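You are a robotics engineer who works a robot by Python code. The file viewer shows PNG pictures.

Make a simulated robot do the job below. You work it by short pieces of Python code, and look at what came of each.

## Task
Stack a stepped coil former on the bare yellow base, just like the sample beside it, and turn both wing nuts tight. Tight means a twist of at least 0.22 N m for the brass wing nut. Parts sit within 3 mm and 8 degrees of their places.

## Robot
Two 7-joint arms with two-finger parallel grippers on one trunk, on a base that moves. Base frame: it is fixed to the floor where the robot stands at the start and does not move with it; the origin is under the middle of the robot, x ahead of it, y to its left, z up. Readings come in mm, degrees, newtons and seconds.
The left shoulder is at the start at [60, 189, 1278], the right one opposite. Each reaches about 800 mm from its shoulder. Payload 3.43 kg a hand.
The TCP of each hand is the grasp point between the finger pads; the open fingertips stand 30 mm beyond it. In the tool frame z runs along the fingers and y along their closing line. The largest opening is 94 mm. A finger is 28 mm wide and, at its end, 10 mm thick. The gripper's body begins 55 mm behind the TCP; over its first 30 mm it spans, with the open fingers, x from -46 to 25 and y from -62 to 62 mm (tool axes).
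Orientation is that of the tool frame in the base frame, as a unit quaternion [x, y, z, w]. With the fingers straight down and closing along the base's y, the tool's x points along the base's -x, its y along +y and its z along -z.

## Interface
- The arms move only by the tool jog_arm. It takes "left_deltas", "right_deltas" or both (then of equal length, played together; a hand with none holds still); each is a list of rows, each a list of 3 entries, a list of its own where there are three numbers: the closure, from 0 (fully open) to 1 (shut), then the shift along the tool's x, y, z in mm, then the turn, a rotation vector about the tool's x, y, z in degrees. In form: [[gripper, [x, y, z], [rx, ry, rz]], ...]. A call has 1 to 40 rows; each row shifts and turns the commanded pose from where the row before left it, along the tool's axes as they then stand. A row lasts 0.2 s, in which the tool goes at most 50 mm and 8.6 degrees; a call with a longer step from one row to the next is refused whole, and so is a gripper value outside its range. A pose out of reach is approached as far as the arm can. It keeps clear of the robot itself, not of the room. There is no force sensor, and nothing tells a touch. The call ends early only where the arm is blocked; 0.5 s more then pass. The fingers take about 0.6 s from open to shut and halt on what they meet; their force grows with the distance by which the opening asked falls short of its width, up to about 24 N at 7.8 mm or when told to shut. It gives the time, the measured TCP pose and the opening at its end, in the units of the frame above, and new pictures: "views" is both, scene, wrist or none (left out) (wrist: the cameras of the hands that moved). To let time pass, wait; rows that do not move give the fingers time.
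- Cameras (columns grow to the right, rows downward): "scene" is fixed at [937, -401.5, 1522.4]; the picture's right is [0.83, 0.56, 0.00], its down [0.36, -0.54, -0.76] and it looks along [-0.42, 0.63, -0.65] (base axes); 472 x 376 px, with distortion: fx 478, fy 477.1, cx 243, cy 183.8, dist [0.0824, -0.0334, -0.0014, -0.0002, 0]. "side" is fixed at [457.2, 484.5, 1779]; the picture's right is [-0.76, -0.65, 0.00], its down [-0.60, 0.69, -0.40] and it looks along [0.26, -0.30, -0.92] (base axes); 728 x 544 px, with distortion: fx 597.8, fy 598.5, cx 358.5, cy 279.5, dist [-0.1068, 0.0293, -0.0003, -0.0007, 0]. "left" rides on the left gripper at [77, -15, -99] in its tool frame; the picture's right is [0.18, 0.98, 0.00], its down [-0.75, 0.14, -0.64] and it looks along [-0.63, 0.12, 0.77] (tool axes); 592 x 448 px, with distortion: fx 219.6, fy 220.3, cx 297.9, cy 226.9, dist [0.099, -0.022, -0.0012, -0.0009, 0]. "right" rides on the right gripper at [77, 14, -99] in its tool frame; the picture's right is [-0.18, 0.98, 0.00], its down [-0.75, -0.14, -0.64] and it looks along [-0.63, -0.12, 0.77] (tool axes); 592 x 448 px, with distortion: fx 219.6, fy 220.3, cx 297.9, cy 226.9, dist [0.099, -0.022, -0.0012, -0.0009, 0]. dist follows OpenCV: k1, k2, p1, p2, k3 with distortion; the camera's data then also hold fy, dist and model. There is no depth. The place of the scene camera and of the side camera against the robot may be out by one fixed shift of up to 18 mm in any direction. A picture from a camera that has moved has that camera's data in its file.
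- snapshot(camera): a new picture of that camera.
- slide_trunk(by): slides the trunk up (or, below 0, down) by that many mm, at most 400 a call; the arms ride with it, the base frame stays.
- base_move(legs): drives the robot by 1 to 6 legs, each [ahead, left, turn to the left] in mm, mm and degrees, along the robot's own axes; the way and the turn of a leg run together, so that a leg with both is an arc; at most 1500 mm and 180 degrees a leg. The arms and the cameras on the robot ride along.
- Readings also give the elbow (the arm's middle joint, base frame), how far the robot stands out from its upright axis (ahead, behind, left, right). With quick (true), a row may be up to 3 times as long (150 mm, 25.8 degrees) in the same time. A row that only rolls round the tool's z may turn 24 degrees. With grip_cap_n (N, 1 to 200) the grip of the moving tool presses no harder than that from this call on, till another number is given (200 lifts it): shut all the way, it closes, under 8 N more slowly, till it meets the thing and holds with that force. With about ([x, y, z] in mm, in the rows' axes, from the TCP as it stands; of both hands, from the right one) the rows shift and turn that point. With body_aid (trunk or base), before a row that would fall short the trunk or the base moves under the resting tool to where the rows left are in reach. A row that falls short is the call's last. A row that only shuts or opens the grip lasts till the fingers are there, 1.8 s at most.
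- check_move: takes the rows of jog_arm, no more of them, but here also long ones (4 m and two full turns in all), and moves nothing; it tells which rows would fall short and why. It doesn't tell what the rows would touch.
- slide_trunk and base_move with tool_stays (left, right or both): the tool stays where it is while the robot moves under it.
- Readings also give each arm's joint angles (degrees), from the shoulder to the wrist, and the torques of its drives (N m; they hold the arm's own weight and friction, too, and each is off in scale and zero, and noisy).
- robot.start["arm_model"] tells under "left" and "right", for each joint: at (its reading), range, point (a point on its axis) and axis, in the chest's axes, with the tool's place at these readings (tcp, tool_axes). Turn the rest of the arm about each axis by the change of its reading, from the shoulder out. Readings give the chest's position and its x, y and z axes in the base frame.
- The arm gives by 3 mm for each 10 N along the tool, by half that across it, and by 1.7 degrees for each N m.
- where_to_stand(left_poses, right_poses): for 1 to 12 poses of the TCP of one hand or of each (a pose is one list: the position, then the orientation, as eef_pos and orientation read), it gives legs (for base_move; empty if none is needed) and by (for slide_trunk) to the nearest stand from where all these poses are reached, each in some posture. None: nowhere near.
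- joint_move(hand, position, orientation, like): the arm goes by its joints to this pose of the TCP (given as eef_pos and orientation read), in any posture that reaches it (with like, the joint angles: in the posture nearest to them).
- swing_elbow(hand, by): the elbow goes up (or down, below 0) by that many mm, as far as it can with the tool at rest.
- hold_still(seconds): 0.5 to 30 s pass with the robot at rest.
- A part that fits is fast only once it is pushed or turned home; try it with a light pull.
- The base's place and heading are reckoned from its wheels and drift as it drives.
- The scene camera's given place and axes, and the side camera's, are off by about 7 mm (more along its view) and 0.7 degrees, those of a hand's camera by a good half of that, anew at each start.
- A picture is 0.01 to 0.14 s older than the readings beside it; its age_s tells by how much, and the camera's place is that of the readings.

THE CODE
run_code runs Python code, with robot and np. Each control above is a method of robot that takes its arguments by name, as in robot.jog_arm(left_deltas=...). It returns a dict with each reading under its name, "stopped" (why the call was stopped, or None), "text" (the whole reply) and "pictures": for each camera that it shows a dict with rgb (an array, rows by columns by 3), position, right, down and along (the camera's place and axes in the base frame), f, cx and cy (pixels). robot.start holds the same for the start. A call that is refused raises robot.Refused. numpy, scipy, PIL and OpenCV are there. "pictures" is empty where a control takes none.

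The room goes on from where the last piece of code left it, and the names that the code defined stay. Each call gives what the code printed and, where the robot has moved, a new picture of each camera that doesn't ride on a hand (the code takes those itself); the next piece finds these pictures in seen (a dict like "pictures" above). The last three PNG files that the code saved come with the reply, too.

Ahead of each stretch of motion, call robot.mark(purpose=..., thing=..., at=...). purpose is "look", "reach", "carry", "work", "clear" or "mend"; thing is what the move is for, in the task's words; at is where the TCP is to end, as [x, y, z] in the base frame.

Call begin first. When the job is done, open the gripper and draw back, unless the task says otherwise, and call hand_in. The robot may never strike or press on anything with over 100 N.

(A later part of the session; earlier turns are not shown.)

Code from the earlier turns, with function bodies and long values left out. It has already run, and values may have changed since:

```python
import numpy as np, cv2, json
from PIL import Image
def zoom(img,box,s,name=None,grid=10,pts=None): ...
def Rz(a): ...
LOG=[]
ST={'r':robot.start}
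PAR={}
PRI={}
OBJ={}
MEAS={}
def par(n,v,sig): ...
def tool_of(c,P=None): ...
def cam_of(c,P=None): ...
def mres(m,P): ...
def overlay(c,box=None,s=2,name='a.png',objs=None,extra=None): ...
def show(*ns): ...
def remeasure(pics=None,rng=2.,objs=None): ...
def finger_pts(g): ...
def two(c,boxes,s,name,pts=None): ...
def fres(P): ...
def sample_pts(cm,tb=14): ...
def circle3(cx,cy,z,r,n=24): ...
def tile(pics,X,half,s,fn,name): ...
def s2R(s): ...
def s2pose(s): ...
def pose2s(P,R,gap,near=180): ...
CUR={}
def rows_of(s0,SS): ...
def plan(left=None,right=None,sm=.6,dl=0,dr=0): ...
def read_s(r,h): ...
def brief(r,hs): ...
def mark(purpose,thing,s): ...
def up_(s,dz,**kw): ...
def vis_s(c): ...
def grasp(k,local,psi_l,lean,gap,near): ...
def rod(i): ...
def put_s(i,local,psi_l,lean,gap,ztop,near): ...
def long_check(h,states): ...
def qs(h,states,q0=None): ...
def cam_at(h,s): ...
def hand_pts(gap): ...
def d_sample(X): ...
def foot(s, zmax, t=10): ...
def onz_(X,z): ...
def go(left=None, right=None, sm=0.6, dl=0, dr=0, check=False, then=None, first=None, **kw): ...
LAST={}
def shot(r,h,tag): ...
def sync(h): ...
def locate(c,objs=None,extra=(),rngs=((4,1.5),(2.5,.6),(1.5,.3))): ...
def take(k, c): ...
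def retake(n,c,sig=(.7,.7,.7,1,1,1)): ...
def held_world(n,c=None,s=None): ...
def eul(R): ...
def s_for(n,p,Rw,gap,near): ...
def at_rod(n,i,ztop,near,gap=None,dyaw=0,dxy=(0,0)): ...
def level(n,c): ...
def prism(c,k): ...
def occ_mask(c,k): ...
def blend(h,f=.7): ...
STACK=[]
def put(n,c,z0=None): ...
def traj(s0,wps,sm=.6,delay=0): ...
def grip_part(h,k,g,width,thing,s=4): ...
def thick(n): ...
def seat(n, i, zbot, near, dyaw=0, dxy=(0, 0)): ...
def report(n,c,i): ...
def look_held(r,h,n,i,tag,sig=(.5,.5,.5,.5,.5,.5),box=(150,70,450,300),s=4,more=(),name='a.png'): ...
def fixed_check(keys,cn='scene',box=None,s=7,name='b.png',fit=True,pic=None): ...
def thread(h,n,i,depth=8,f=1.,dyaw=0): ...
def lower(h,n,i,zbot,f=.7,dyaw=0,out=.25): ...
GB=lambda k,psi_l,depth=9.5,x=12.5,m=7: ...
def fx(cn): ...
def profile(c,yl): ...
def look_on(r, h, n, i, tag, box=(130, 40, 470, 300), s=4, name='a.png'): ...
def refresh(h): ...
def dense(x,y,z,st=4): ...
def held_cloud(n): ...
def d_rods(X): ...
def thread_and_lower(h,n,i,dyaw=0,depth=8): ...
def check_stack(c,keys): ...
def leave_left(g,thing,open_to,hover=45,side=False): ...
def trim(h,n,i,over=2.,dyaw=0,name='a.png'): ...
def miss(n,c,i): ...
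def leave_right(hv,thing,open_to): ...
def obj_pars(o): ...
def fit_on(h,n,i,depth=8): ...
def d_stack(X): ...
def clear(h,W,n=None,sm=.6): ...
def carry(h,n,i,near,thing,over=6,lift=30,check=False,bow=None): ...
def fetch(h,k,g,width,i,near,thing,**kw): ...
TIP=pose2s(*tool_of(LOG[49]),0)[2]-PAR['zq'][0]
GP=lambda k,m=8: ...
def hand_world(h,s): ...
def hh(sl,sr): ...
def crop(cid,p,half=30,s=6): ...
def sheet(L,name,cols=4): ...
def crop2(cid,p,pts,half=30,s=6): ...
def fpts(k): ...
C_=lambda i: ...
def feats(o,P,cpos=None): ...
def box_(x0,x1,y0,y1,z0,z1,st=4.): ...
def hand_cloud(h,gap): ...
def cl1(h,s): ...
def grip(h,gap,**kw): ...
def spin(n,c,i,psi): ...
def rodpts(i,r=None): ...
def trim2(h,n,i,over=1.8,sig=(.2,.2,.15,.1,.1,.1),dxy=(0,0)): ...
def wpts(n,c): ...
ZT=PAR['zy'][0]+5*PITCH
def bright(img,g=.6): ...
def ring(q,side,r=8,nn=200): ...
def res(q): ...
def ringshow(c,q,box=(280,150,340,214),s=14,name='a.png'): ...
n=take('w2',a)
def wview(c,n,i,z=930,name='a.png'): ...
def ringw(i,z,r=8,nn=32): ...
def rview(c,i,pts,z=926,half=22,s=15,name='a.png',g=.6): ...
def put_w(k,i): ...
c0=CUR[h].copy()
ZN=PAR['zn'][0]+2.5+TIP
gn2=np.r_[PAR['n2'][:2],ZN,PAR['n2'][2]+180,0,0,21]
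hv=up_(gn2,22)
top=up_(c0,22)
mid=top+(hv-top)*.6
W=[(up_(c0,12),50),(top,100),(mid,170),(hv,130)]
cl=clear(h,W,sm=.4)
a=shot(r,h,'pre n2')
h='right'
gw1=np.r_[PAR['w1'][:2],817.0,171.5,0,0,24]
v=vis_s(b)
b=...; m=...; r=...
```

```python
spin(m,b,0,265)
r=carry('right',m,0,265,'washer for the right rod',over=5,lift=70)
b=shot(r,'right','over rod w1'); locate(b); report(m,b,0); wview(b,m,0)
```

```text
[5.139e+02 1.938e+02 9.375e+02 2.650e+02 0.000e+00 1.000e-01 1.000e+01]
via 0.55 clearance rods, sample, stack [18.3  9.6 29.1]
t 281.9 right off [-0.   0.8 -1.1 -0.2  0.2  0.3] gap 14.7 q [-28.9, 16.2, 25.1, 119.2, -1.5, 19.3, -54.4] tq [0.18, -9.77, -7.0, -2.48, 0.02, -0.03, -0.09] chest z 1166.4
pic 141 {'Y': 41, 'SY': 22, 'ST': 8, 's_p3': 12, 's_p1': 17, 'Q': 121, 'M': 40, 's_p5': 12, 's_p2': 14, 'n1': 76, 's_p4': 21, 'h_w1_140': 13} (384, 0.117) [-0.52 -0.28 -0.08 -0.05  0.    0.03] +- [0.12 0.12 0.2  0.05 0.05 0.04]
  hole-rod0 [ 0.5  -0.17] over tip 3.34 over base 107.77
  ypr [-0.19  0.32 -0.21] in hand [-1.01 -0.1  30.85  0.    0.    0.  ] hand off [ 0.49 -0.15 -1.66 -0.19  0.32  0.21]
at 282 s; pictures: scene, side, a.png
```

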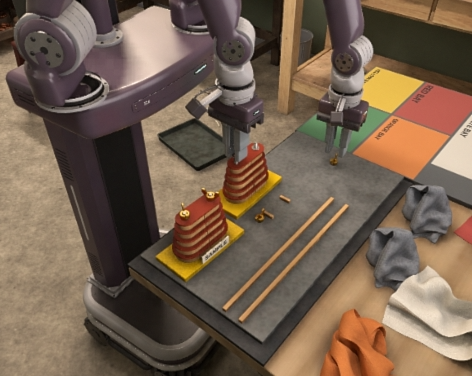

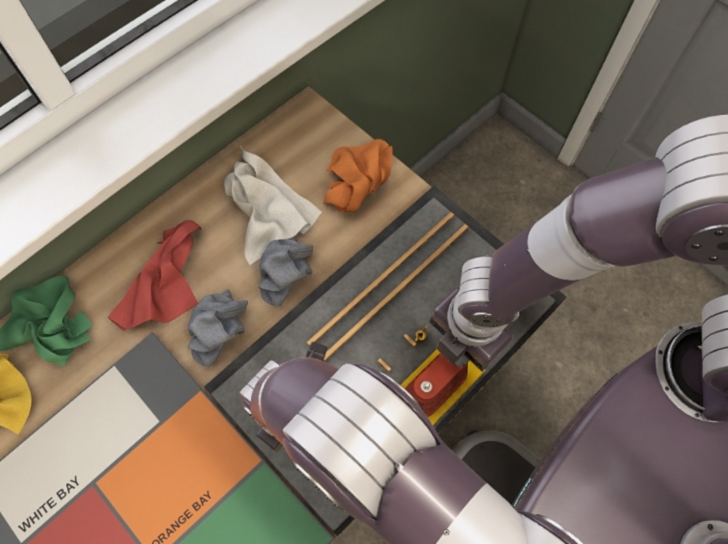

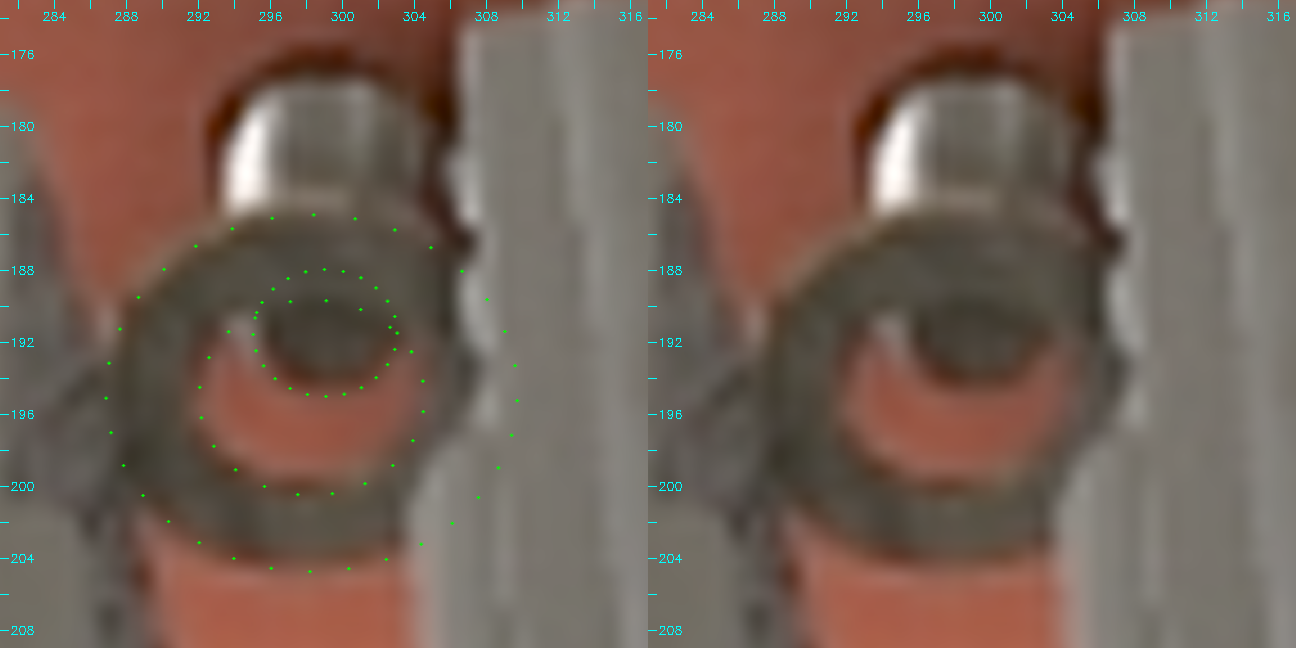

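```python
h='right'; sync(h); H=seat(m,0,PAR['rod'][2],CUR[h][3],0,(-.3,0))
r=go(right=[(up_(H,1.5),5),(up_(H,-2.6),7)],sm=.4,views='wrist')
b=shot(r,h,'on rod w1'); locate(b); report(m,b,0); wview(b,m,0)
```

```text
t 283.4 right off [-0.7  1.1  1.1 -0.3 -0.1 -0. ] gap 14.7 q [-28.6, 17.0, 25.7, 118.9, 0.1, 18.2, -56.2] tq [-0.2, -8.97, -6.77, -2.48, -0.13, 0.01, -0.01] chest z 1166.4
pic 142 {'Y': 39, 'SY': 22, 's_p3': 11, 's_p1': 13, 'Q': 120, 'M': 39, 's_p5': 8, 's_p2': 12, 'n1': 78, 's_p4': 10, 'h_w1_140': 10} (352, 0.101) [-0.17 -0.95 -0.4  -0.02  0.03  0.01] +- [0.12 0.15 0.22 0.05 0.05 0.04]
  hole-rod0 [-0.35  0.34] over tip -2.72 over base 101.72
  ypr [-0.29 -0.09  0.1 ] in hand [-1.01 -0.1  30.85  0.    0.    0.  ] hand off [-0.05  0.34 -0.12 -0.29 -0.08 -0.1 ]
at 283 s; pictures: scene, side, a.png
```

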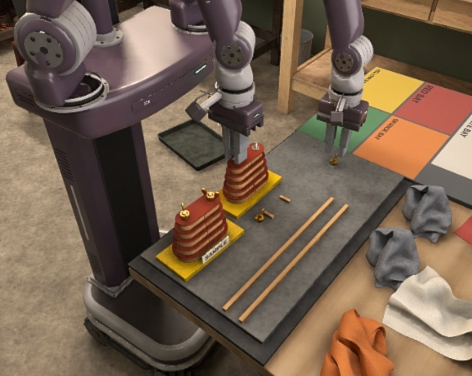

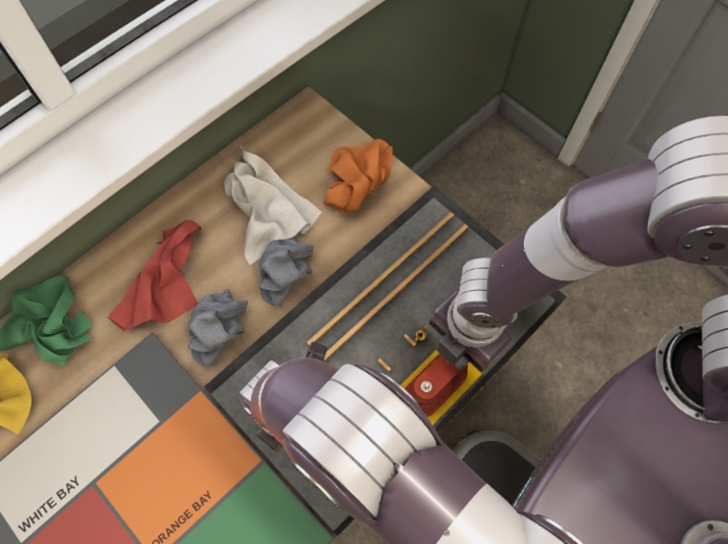

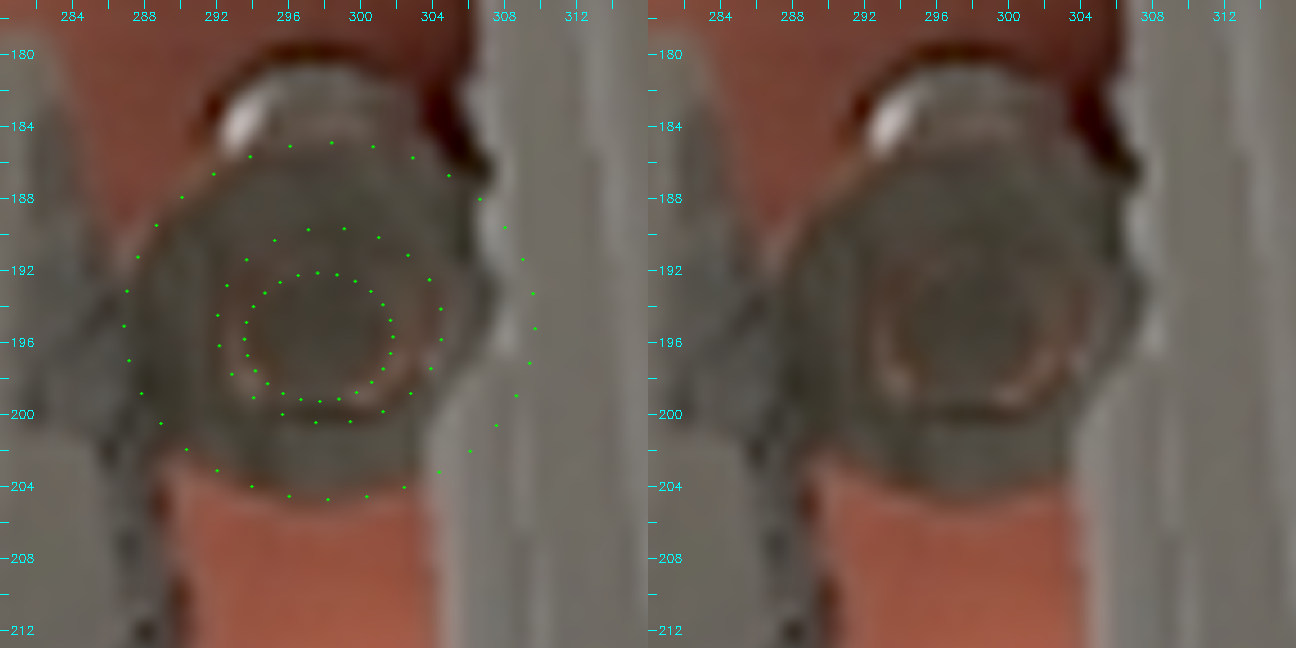

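```python
r=grip('right',21,grip_cap_n=200); b=shot(r,'right','released w1'); OBJ[m]['on']=False; b.objs=[k for k in b.objs if k!=m]; locate(b); print(vis_s(b).round(2))
rview(b,0,np.r_[ringw(0,ZT+1.6),rodpts(0)[:24]])
```

```text
t 284.0 gap 21.0 tq [-0.08, -9.99, -7.13, -2.45, -0.1, 0.1, -0.04] None
pic 143 {'Y': 37, 'SY': 22, 's_p3': 12, 's_p1': 12, 'Q': 119, 'M': 39, 's_p2': 9, 'n1': 76, 's_p4': 17} (343, 0.095) [-0.18 -0.11 -0.31 -0.02  0.02  0.05] +- [0.12 0.15 0.22 0.06 0.05 0.04]
[ 5.1379e+02  1.9384e+02  9.3052e+02  2.6519e+02 -3.0000e-02 -1.3000e-01
  2.1000e+01]
at 284 s; pictures: scene, side, a.png
```

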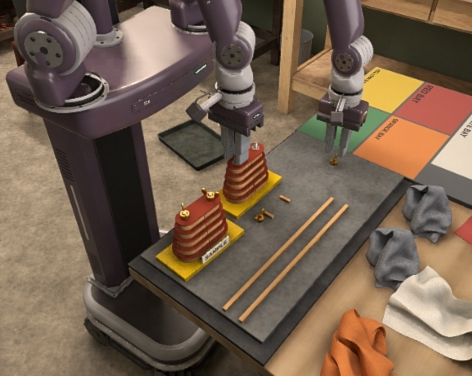

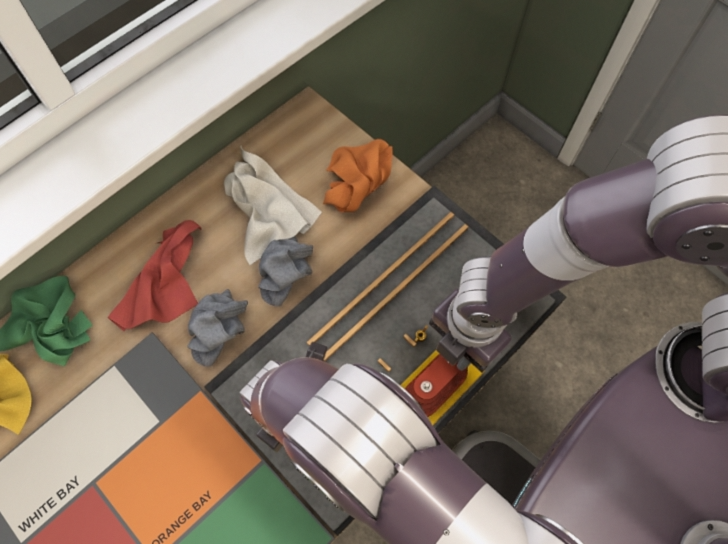

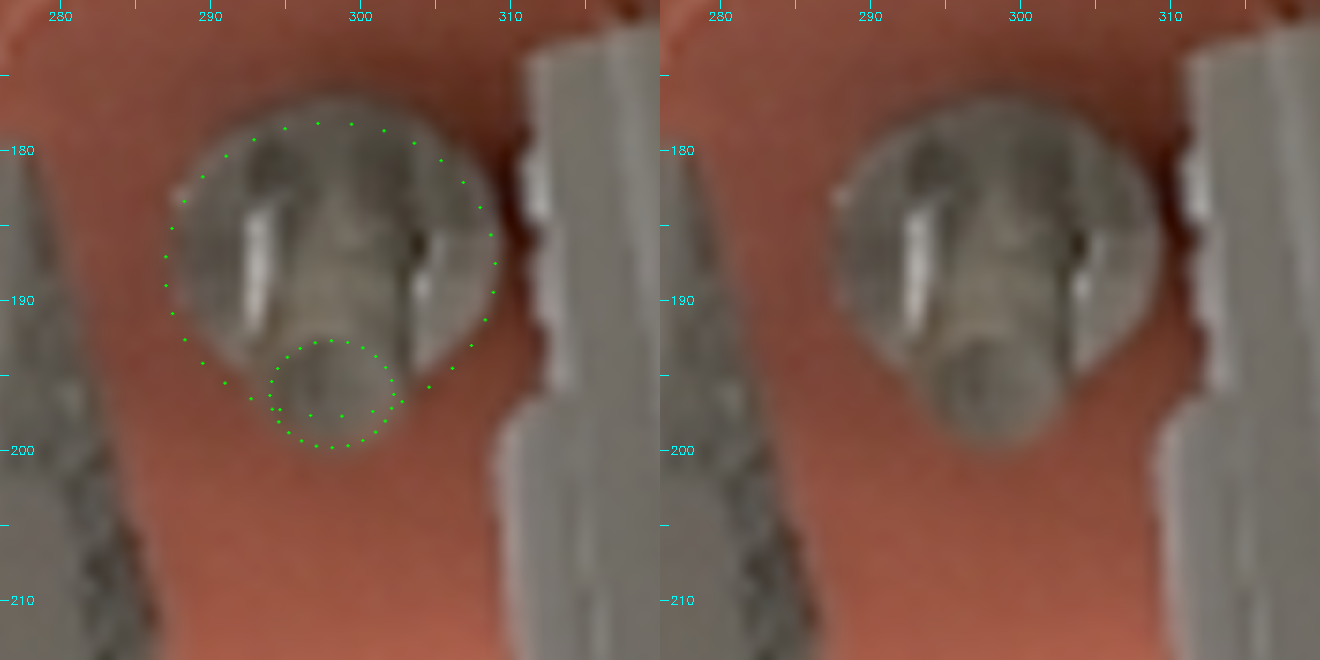

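```python
put_w('w1',0)
h='right'; sync(h); c0=CUR[h].copy()
gn1=np.r_[PAR['n1'][:2],ZN,PAR['n1'][2]+180,0,0,16]; hv=up_(gn1,12)
top=up_(c0,18); mid=top+(hv-top)*.85; mid[2]=938
W=[(up_(c0,10),50),(top,100),(mid,150),(up_(hv,45),150),(hv,90)]
T_=traj(CUR[h],W,.4); cl=np.array([cl1(h,s) for s in T_]); print(cl.T.round(0))
assert cl[4:].min()>6
mark('reach','right wing nut',gn1)
r=go(right=W,sm=.4,views='wrist'); b=shot(r,h,'pre n1'); locate(b); print('hand off',(vis_s(b)-CUR[h])[:6].round(2))
overlay(b,(130,20,470,300),4,'a.png')
```

```text
[[ 6. 10. 12. 23. 40. 44. 35. 23. 20. 20.]
 [77. 77. 74. 66. 61. 60. 48. 40. 25. 22.]
 [ 9. 18. 23. 20. 28. 29. 29. 22.  9.  7.]]
t 286.3 right off [-1.2  0.   0.4 -0.2 -0.   0.4] gap 16.6 q [-19.7, 37.0, 27.3, 101.2, -0.3, 14.0, -72.8] tq [0.13, -13.3, -7.55, -2.14, -0.12, -0.04, 0.01] chest z 1166.4
pic 144 {'Y': 25, 'SY': 21, 'ST': 9, 's_p3': 11, 's_p1': 16, 'Q': 92, 'M': 21, 's_p5': 10, 'n1': 53} (258, 0.171) [ 0.58 -0.34 -0.14 -0.04  0.03  0.06] +- [0.07 0.06 0.1  0.04 0.05 0.04]
hand off [ 0.14 -0.42  0.57 -0.14 -0.03  0.3 ]
at 286 s; pictures: scene, side, a.png
```

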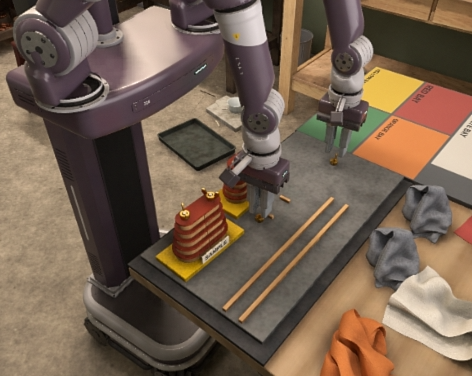

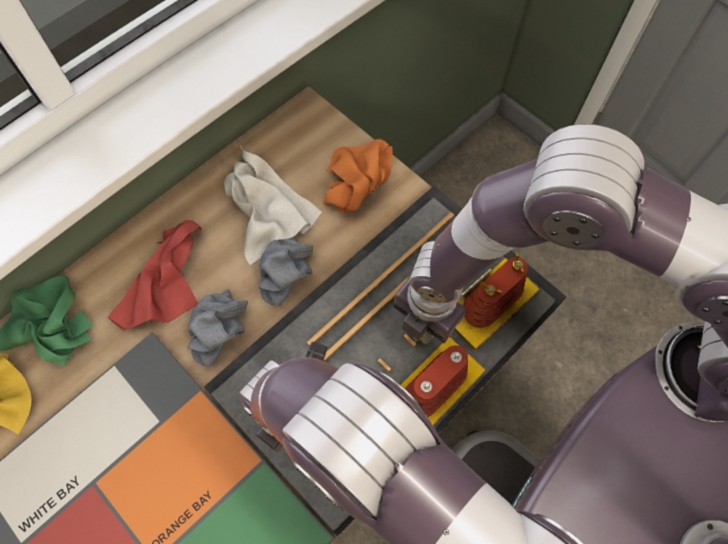

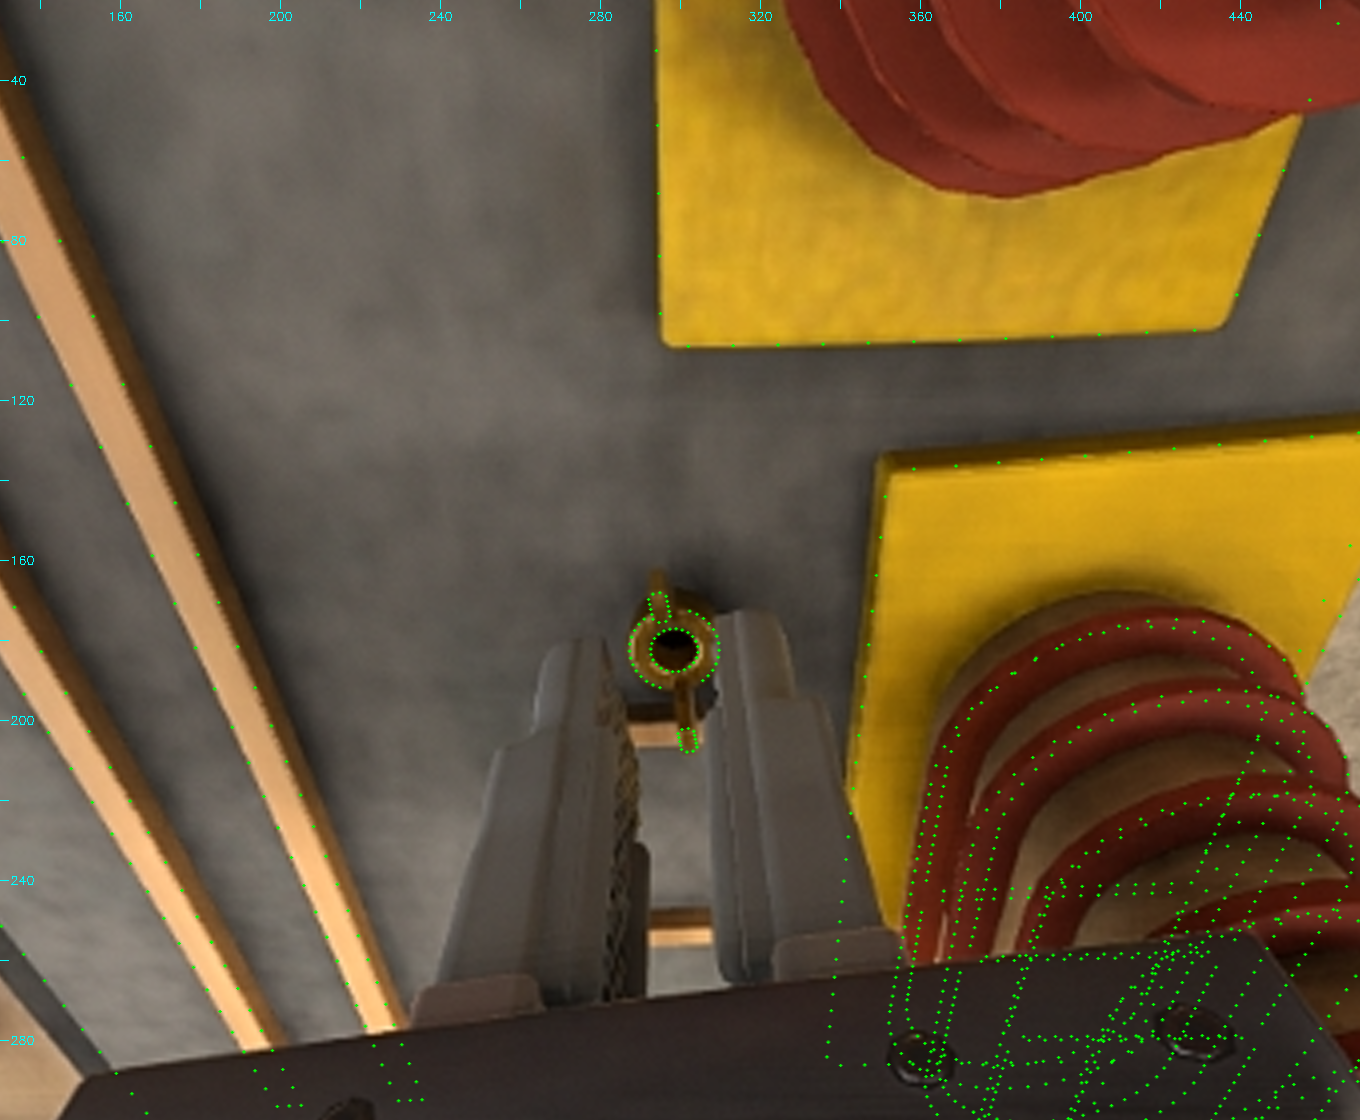

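```python
h='right'; sync(h)
r=go(right=[(gn1,20)],sm=.4,views='wrist'); b=shot(r,h,'at n1'); locate(b); print('hand off',(vis_s(b)-CUR[h])[:6].round(2))
P,Rt=tool_of(b); nin=Rt.T@(np.r_[PAR['n1'][:2],PAR['zn'][0]]-P); print('nut in tool',nin.round(2))
overlay(b,(250,145,345,235),11,'a.png')
if np.abs(nin[:2]).max()<1.3 and 33.6<nin[2]<36.5:
    r=grip(h,0); b1=shot(r,h,'grip n1'); OBJ['n1']['on']=False; b1.objs=[k for k in b1.objs if k!='n1']; locate(b1)
    P,Rt=tool_of(b1); print('nut in tool',(Rt.T@(np.r_[PAR['n1'][:2],PAR['zn'][0]]-P)).round(2))
    Image.fromarray(np.hstack([zoom(bright(b1.rgb),(270,150,330,215),11,pts=cam_of(b1).proj(fpts('n1'))),zoom(bright(b1.rgb),(270,150,330,215),11)])).save('b.png')
```

```text
t 287.9 right off [-1.7  1.3 -1.9 -0.2  0.1  0.2] gap 16.6 q [-19.8, 39.1, 27.8, 99.9, -0.4, 12.8, -72.6] tq [0.22, -12.54, -7.44, -2.73, -0.01, 0.0, -0.04] chest z 1166.4
pic 145 {'Y': 24, 'SY': 21, 's_p3': 10, 's_p1': 16, 'Q': 85, 'M': 19, 'n1': 53} (228, 0.153) [ 0.39 -1.33  0.49 -0.   -0.01  0.02] +- [0.06 0.07 0.09 0.06 0.04 0.04]
hand off [-0.3   0.15 -0.55 -0.16  0.05  0.15]
nut in tool [ 0.16 -0.28 34.38]
t 288.5 gap 2.3 tq [-0.03, -12.68, -7.69, -2.38, -0.04, 0.1, -0.07] None
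pic 146 {'Y': 32, 'SY': 21, 's_p3': 13, 's_p1': 15, 'Q': 85, 'M': 19} (185, 0.147) [ 0.45 -1.41  0.42 -0.03 -0.02  0.02] +- [0.09 0.09 0.09 0.06 0.05 0.05]
nut in tool [-0.25 -0.12 34.39]
at 289 s; pictures: scene, side, a.png, b.png
```

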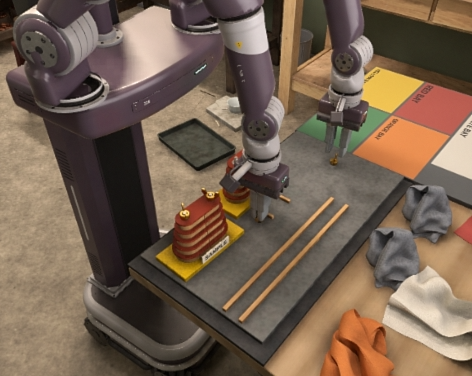

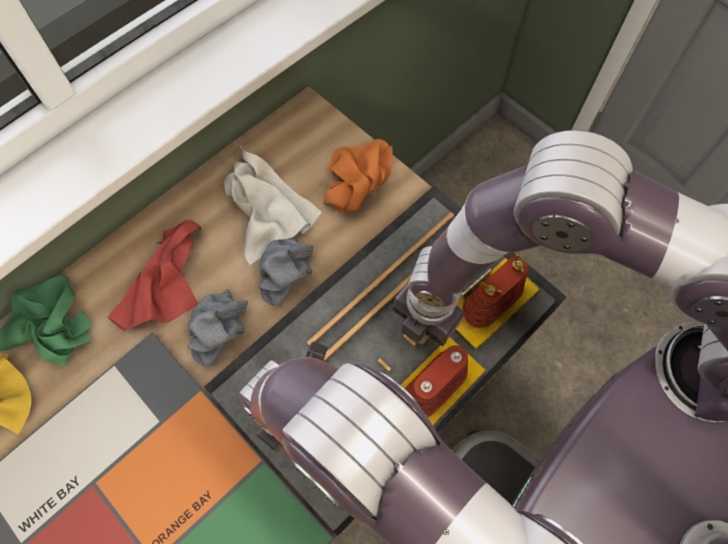

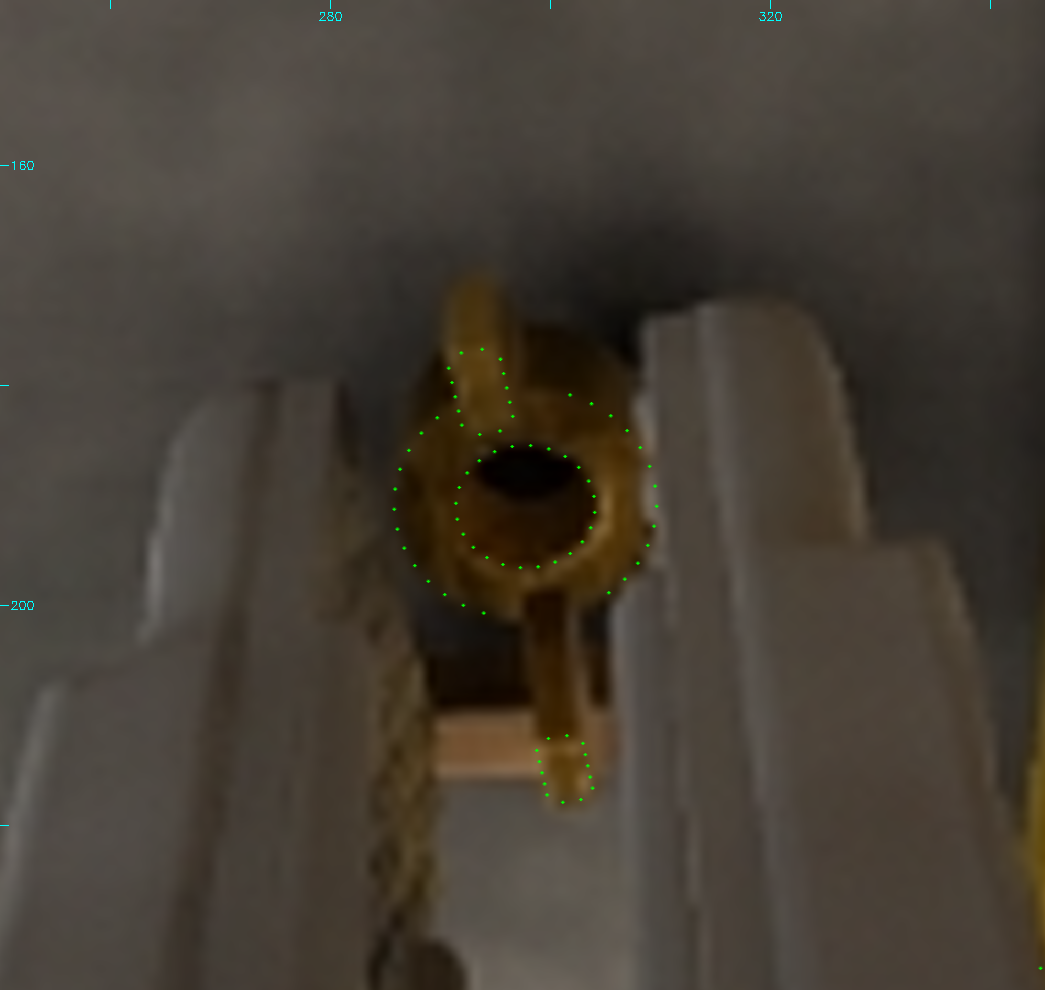

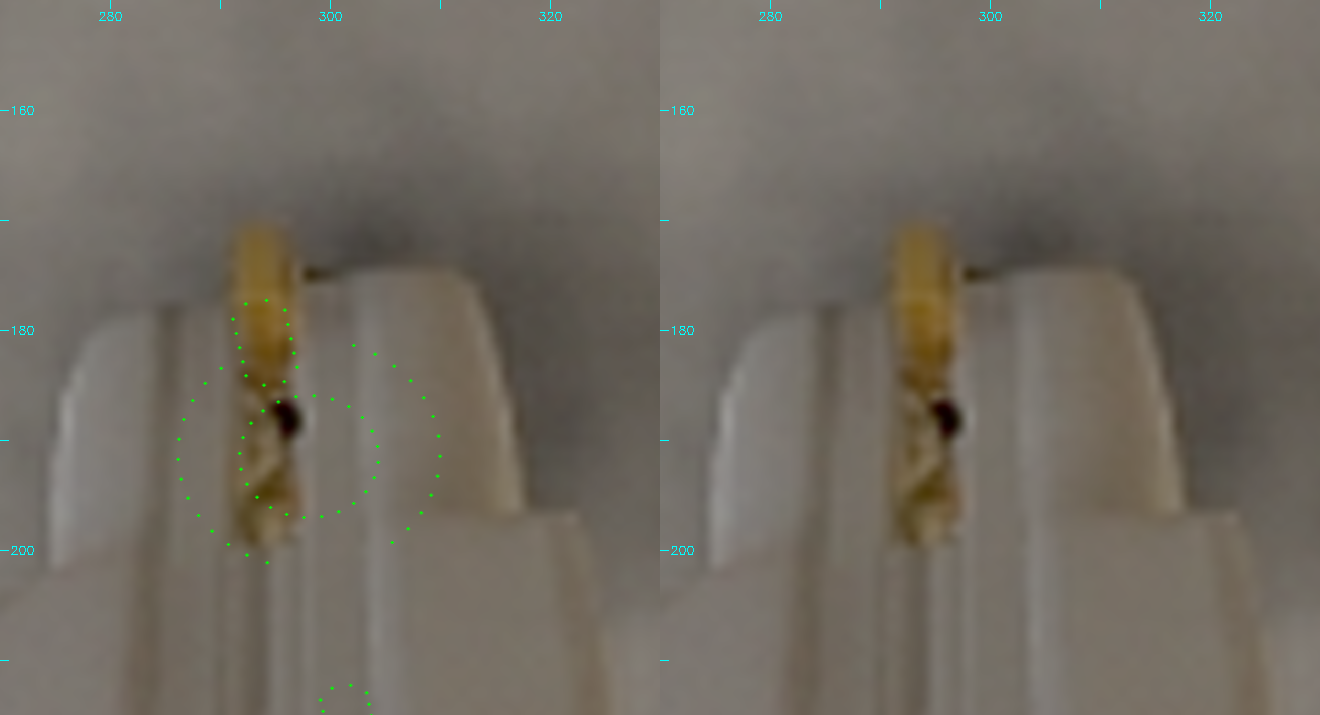

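```python
h='right'; LAST[h]=b1; sync(h); c0=CUR[h].copy(); NIN={'right':np.array([0,-.1,34.39])}; HN=9.35
def nut_state(h,i,zbot,psi,gap=0,dxy=(0,0)):
    s=np.r_[rod(i)[:2]+dxy,zbot+HN+NIN[h][2]-30,psi,0,0,gap]; P,R=s2pose(s); s[:2]-=(R@np.r_[NIN[h][:2],0])[:2]; return s
def nut_rep(h,i,c):
    P,Rt=tool_of(c); X=P+Rt@(NIN[h]+[0,0,HN]); print('nut bottom - rod',(X[:2]-rod(i)[:2]).round(2),'over tip',round(X[2]-PAR['rod'][2],2),'hand off',(vis_s(c)-CUR[h])[:6].round(2)); return X
H=nut_state(h,0,PAR['rod'][2]+4,273); 
W=[(up_(c0,60),120),(np.array([578,175,945,273,0,0,0.]),150),(up_(H,13),150),(H,50)]
T_=traj(CUR[h],W,.5); print(np.array([cl1(h,s) for s in T_]).T.round(0))
NC=np.array([(x,y,43.8) for x in(-18,-8,0,8,18) for y in(-8,0,8)]); print([round(min(d_stack(s2pose(s)[0]+NC@s2pose(s)[1].T),d_rods(s2pose(s)[0]+NC@s2pose(s)[1].T))) for s in T_])
mark('carry','right wing nut',nut_state(h,0,PAR['rod'][2]-1,273))
r=go(right=W,sm=.5,views='wrist'); b=shot(r,h,'over rod n1'); locate(b); nut_rep(h,0,b)
rview(b,0,np.r_[ringw(0,ZT+1.6),rodpts(0)[:24]],z=935,half=30,s=11)
```

```text
[[20. 20. 28. 48. 49. 45. 28. 25. 22. 16. 15.]
 [12. 27. 45. 57. 63. 65. 69. 79. 83. 82. 82.]
 [ 6. 10. 31. 38. 39. 36. 30. 36. 33. 27. 26.]]
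[35, 35, 36, 40, 39, 32, 20, 13, 11, 5, 4]
t 291.0 right off [ 0.5  2.5  0.6  0.1 -0.  -0.3] gap 2.3 q [-28.8, 14.1, 25.3, 118.7, 0.4, 22.1, -64.8] tq [-0.29, -9.48, -7.03, -2.77, -0.13, -0.03, -0.03] chest z 1166.4
pic 147 {'Y': 49, 'SY': 21, 's_p3': 10, 's_p1': 14, 'Q': 110, 'M': 38, 's_p5': 10, 's_p2': 16, 's_p4': 26} (294, 0.098) [-1.01 -1.18 -0.19 -0.04  0.02  0.04] +- [0.16 0.16 0.24 0.06 0.05 0.05]
nut bottom - rod [-0.75  0.29] over tip 3.73 hand off [-0.66  0.3  -0.27  0.26  0.02 -0.36]
at 291 s; pictures: scene, side, a.png
```

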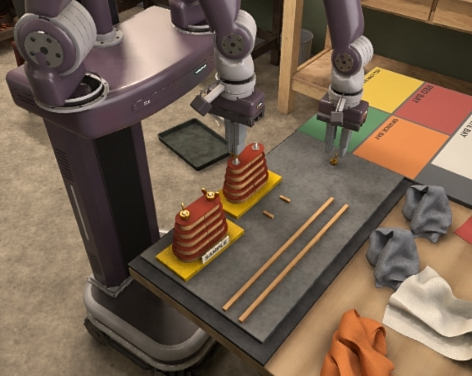

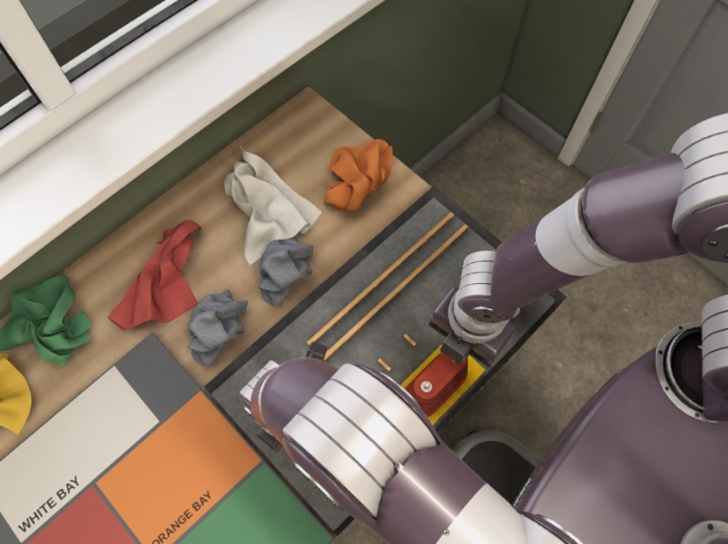

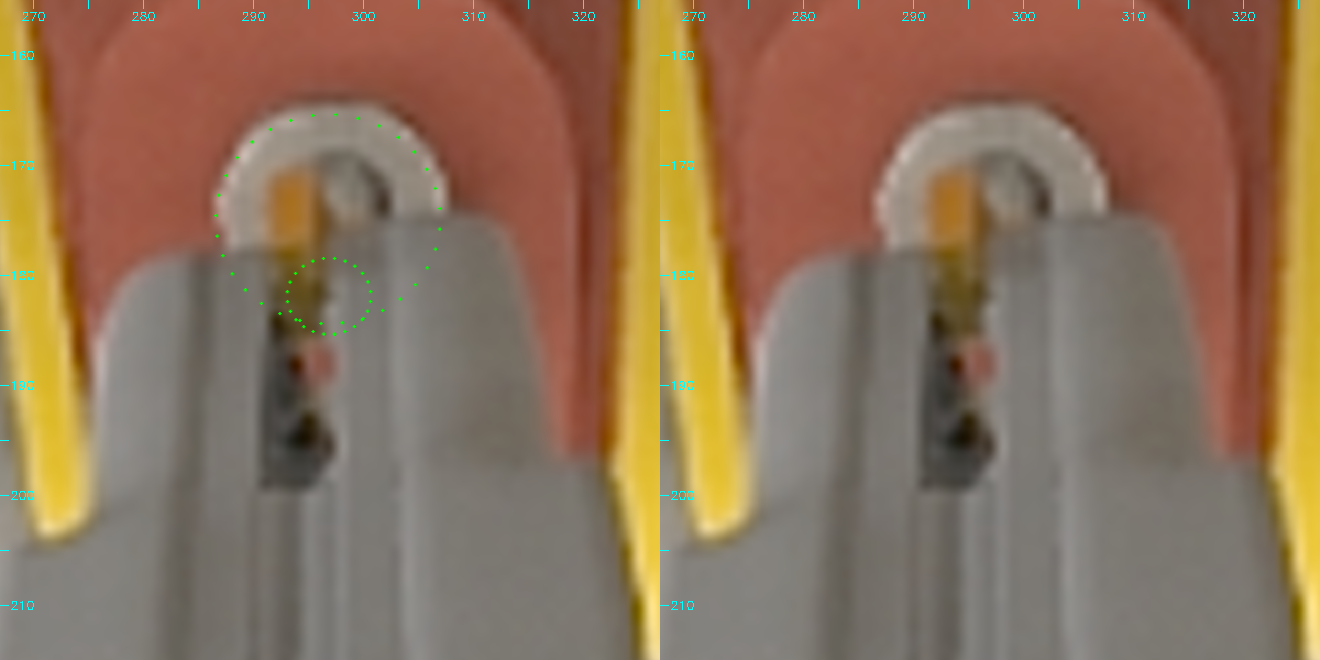

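```python
h='right'; sync(h); H=nut_state(h,0,PAR['rod'][2],273,dxy=(-.1,0))
r=go(right=[(up_(H,1.5),6),(up_(H,-2.5),6)],sm=.4,views='wrist'); b=shot(r,h,'on tip n1'); locate(b); nut_rep(h,0,b)
rview(b,0,np.r_[ringw(0,ZT+1.6),rodpts(0)[:24]],z=935,half=30,s=11)
print(r['text'])
```

```text
t 292.9 right off [-0.9  0.7  1.9 -0.3 -0.4  0.2] gap 2.3 q [-28.7, 14.6, 25.8, 118.6, 0.4, 20.7, -64.4] tq [-0.11, -8.8, -6.9, -2.93, 0.03, -0.12, -0.09] chest z 1166.4
pic 148 {'Y': 51, 'SY': 20, 's_p3': 11, 's_p1': 11, 'Q': 110, 'M': 37, 's_p5': 14, 's_p2': 15, 's_p4': 23} (292, 0.095) [ 0.07 -0.46 -0.09 -0.07  0.04  0.01] +- [0.16 0.16 0.23 0.06 0.05 0.04]
nut bottom - rod [0.46 0.57] over tip -1.38 hand off [ 0.55  0.52  1.12 -0.22 -0.22  0.09]
time_s: 292.9
left_eef_pos: [629.0, 422.9, 882.1]
left_orientation: [0.731, -0.683, 0.001, 0.0]
left_finger_gap: 21.0
left_joint angles: [-0.8, 33.9, 33.7, 91.0, 0.4, 21.3, 94.5]
left_joint torques: [1.4, -13.13, -9.55, -1.68, 0.08, -0.02, 0.14]
left_elbow: [498.1, 422.9, 1327.5]
right_eef_pos: [512.4, 195.3, 974.1]
right_orientation: [0.723, -0.691, -0.001, -0.004]
right_finger_gap: 2.3
right_joint angles: [-28.7, 14.6, 25.8, 118.6, 0.4, 20.7, -64.4]
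right_joint torques: [-0.11, -8.8, -6.9, -2.93, 0.03, -0.12, -0.09]
right_elbow: [396.4, 132.8, 1419.5]
right joints allow a turn about the tool's z of: [230.0, -100.0]
trunk travel left (down, up): [-739.0, 251.0]
robot x, y, heading: [188.7, 240.3, -0.1]
stands out: [491.0, 261.0, 263.0, 277.0]
chest position: [191.1, 241.2, 1166.4]
chest axes: [[1.0, -0.0004, -0.0015], [0.0004, 1.0, -0.0003], [0.0015, 0.0003, 1.0]]
at 293 s; pictures: scene, side, a.png
```

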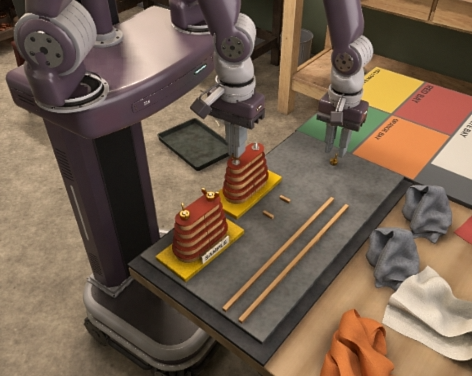

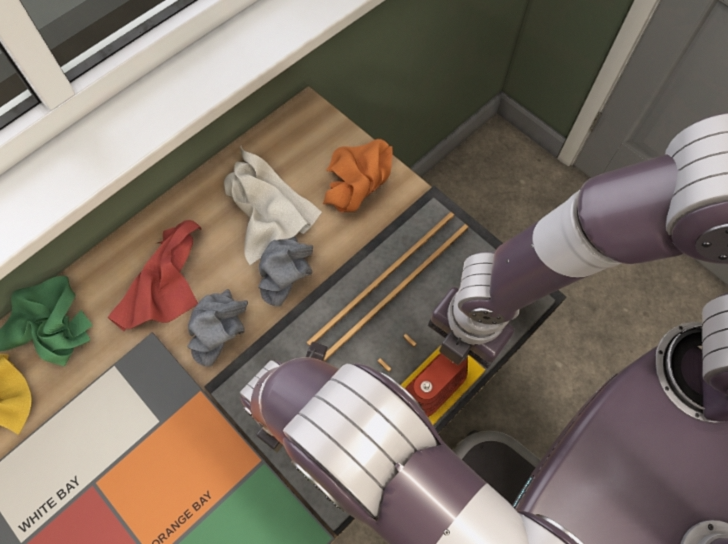

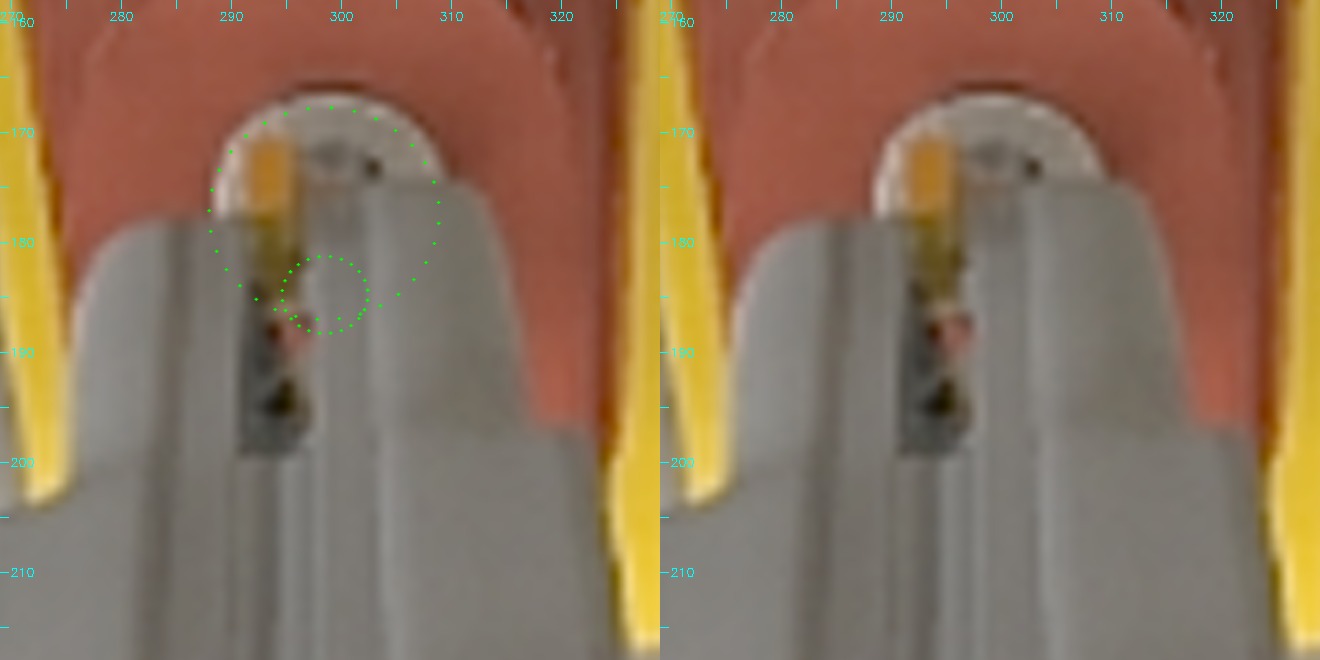

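```python
def steps(deg,mx):
    n=max(1,int(np.ceil(abs(deg)/mx-1e-9)))
    if n>=3:
        n=int(np.ceil(abs(deg)/mx+1-1e-9)); w=np.ones(n); w[0]=w[-1]=.5
    else: w=np.ones(n)
    return deg*w/w.sum()
cl_=lambda gap:float(np.clip(1-gap/94,0,1))
def rows_roll(deg,gap,mx=24): return [[cl_(gap),[0,0,0],[0,0,float(d)]] for d in steps(deg,mx)]
def row_shift(h,dw,gap,psi=None,roll=0):
    s=CUR[h].copy()
    if psi is not None: s[3]=psi
    R=s2pose(s)[1]; return [cl_(gap),[float(x) for x in R.T@np.array(dw,float)],[0,0,float(roll)]]
def play(h,rows,check=True,**kw):
    if check:
        t=robot.check_move(**{h+'_deltas':rows})['text']
        if 'every row is in reach' not in t: raise RuntimeError(t)
    r=robot.jog_arm(**{h+'_deltas':rows},views='wrist',**kw); ST['r']=r
    s=CUR[h].copy()
    for g_,d,w in rows:
        s[:3]+=s2pose(s)[1]@np.array(d); s[3]-=w[2]; s[6]=94*(1-g_)
    CUR[h]=s
    print('t',r['time_s'],'gap',r[h+'_finger_gap'],'j7',r[h+'_joint angles'][6],'tq',r[h+'_joint torques'],'stopped',r['stopped']); return r
h='right'; mark('work','right wing nut',CUR[h])
rows=[row_shift(h,[-.35,-.45,-.4],0,roll=4)]+rows_roll(220,0,14)
r=play(h,rows); b=shot(r,h,'turn n1'); locate(b); nut_rep(h,0,b); print(vis_s(b).round(1))
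overlay(b,(180,70,420,280),5,'a.png')
```

```text
t 297.2 gap 2.3 j7 159.2 tq [0.04, -9.44, -6.89, -3.25, -0.26, -0.21, 0.08] stopped None
pic 149 {'Y': 40, 'SY': 42, 'ST': 40, 's_p1': 23, 'Q': 86, 'M': 31, 's_p5': 28, 's_p2': 31, 's_p4': 63} (384, 0.244) [ 0.25 -0.61  0.91 -0.02 -0.14  0.13] +- [0.12 0.15 0.17 0.05 0.05 0.03]
nut bottom - rod [0.31 1.14] over tip -0.5 hand off [ 0.84  1.47  2.4   0.18  0.44 -0.15]
[ 5.144e+02  1.958e+02  9.443e+02  4.920e+01  4.000e-01 -2.000e-01
  0.000e+00]
at 297 s; pictures: scene, side, a.png
```

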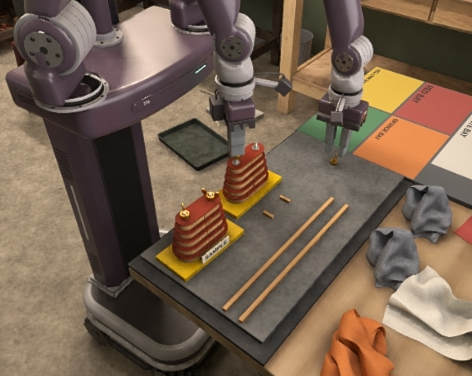

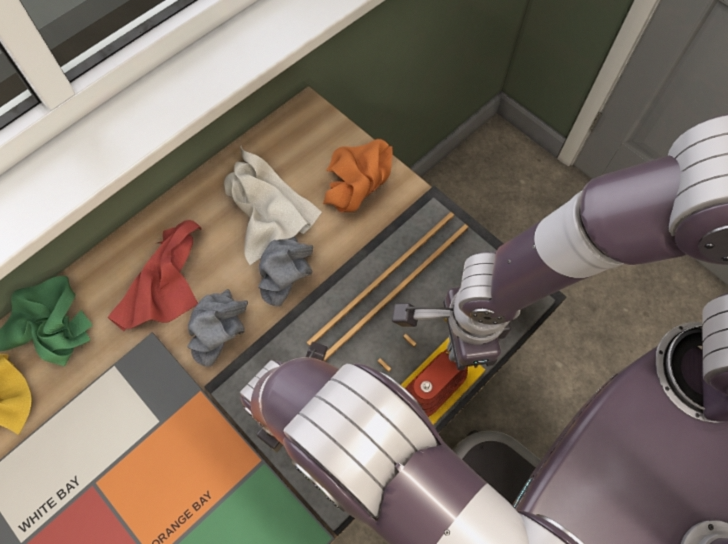

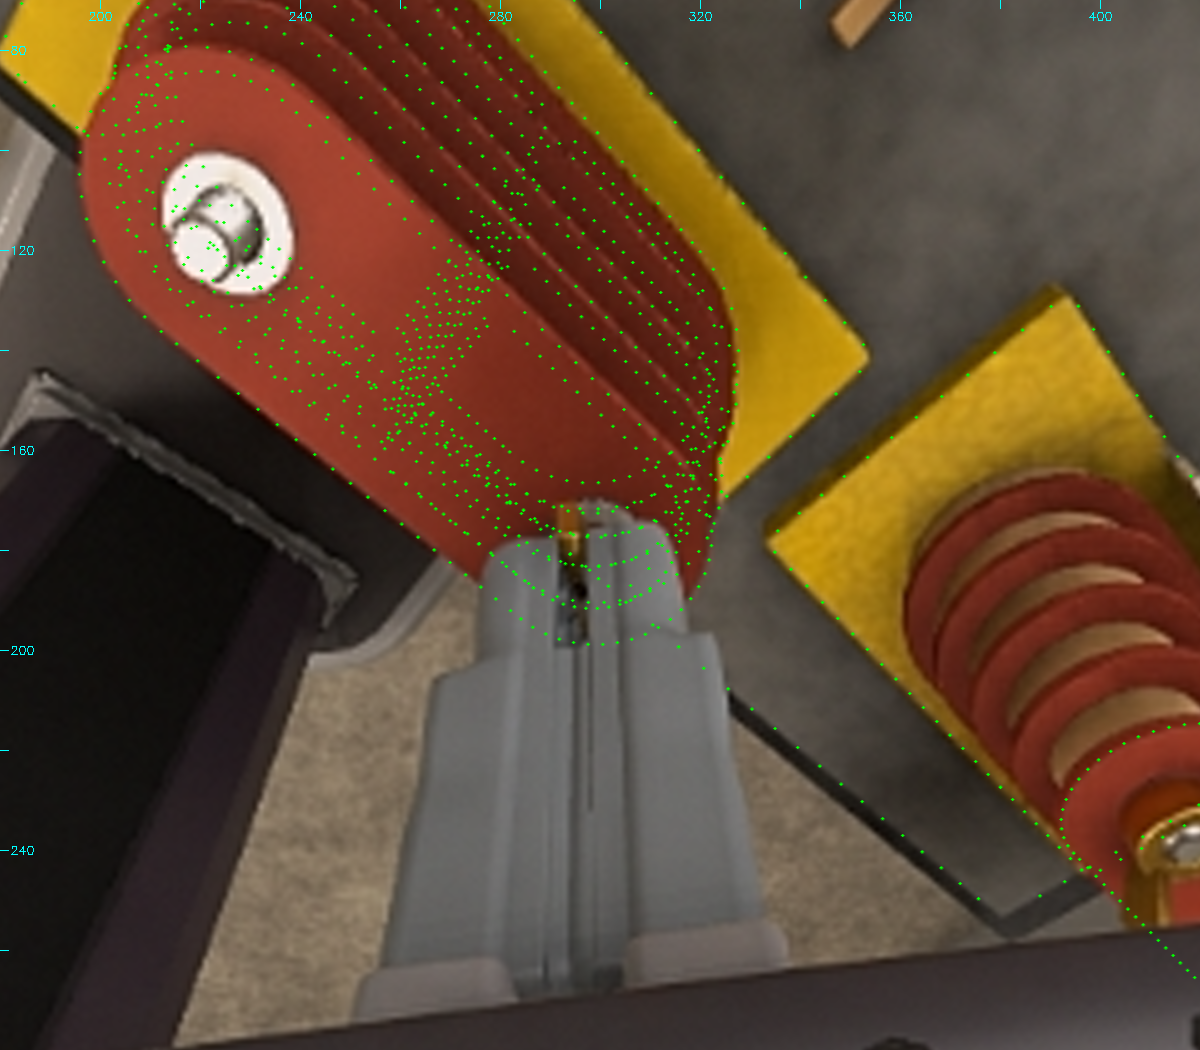

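```python
print(r['right_eef_pos'],r['right_orientation'])
for k in b.objs:
    mm=MEAS.get((b.id,k))
    if mm and mm['ok'].sum(): e=mres(mm,PAR); print(k,mm['ok'].sum(),e.mean().round(2),np.abs(e).mean().round(2))
for i in (147,148,149): print(i,LOG[i].P.round(1),tool_of(LOG[i])[0].round(2),PAR['pic%d'%i].round(2))
print(PAR['he_right'].round(2),PAR['arm_right'].round(3))
rview(b,1,np.r_[ringw(1,ZT+1.6),rodpts(1)],z=925,half=22,s=15,g=1)
Image.fromarray(np.hstack([zoom(bright(LOG[i].rgb),(275,160,320,205),10,pts=cam_of(LOG[i]).proj(ringw(0,ZT+1.6))) for i in (146,148,149)])).save('b.png')
s_=fx('scene'); Image.fromarray(zoom(s_['rgb'],(200,125,280,205),12)).save('c.png')
```

```text
[513.4, 195.2, 973.4] [0.91, 0.415, 0.003, -0.002]
Y 40 0.06 0.3
SY 42 0.02 0.18
ST 40 0.05 0.46
s_p1 23 -0.33 0.49
Q 86 0.09 0.18
M 31 -0.27 0.31
s_p5 28 0.07 0.28
s_p2 31 -0.34 0.49
s_p4 63 -0.53 0.77
147 [514.1 197.3 979.3] [513.55 195.14 978.53] [-1.01 -1.18 -0.19 -0.04  0.02  0.04]
148 [512.4 195.3 974.1] [514.43 195.22 973.43] [ 0.07 -0.46 -0.09 -0.07  0.04  0.01]
149 [513.4 195.2 973.4] [514.21 195.71 974.3 ] [ 0.25 -0.61  0.91 -0.02 -0.14  0.13]
[ 2.41 -1.58 -1.3  -0.35  0.03 -0.  ] [ 0.533 -0.015  0.115 -0.045  0.018  0.061]
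at 297 s; pictures: a.png, b.png, c.png
```

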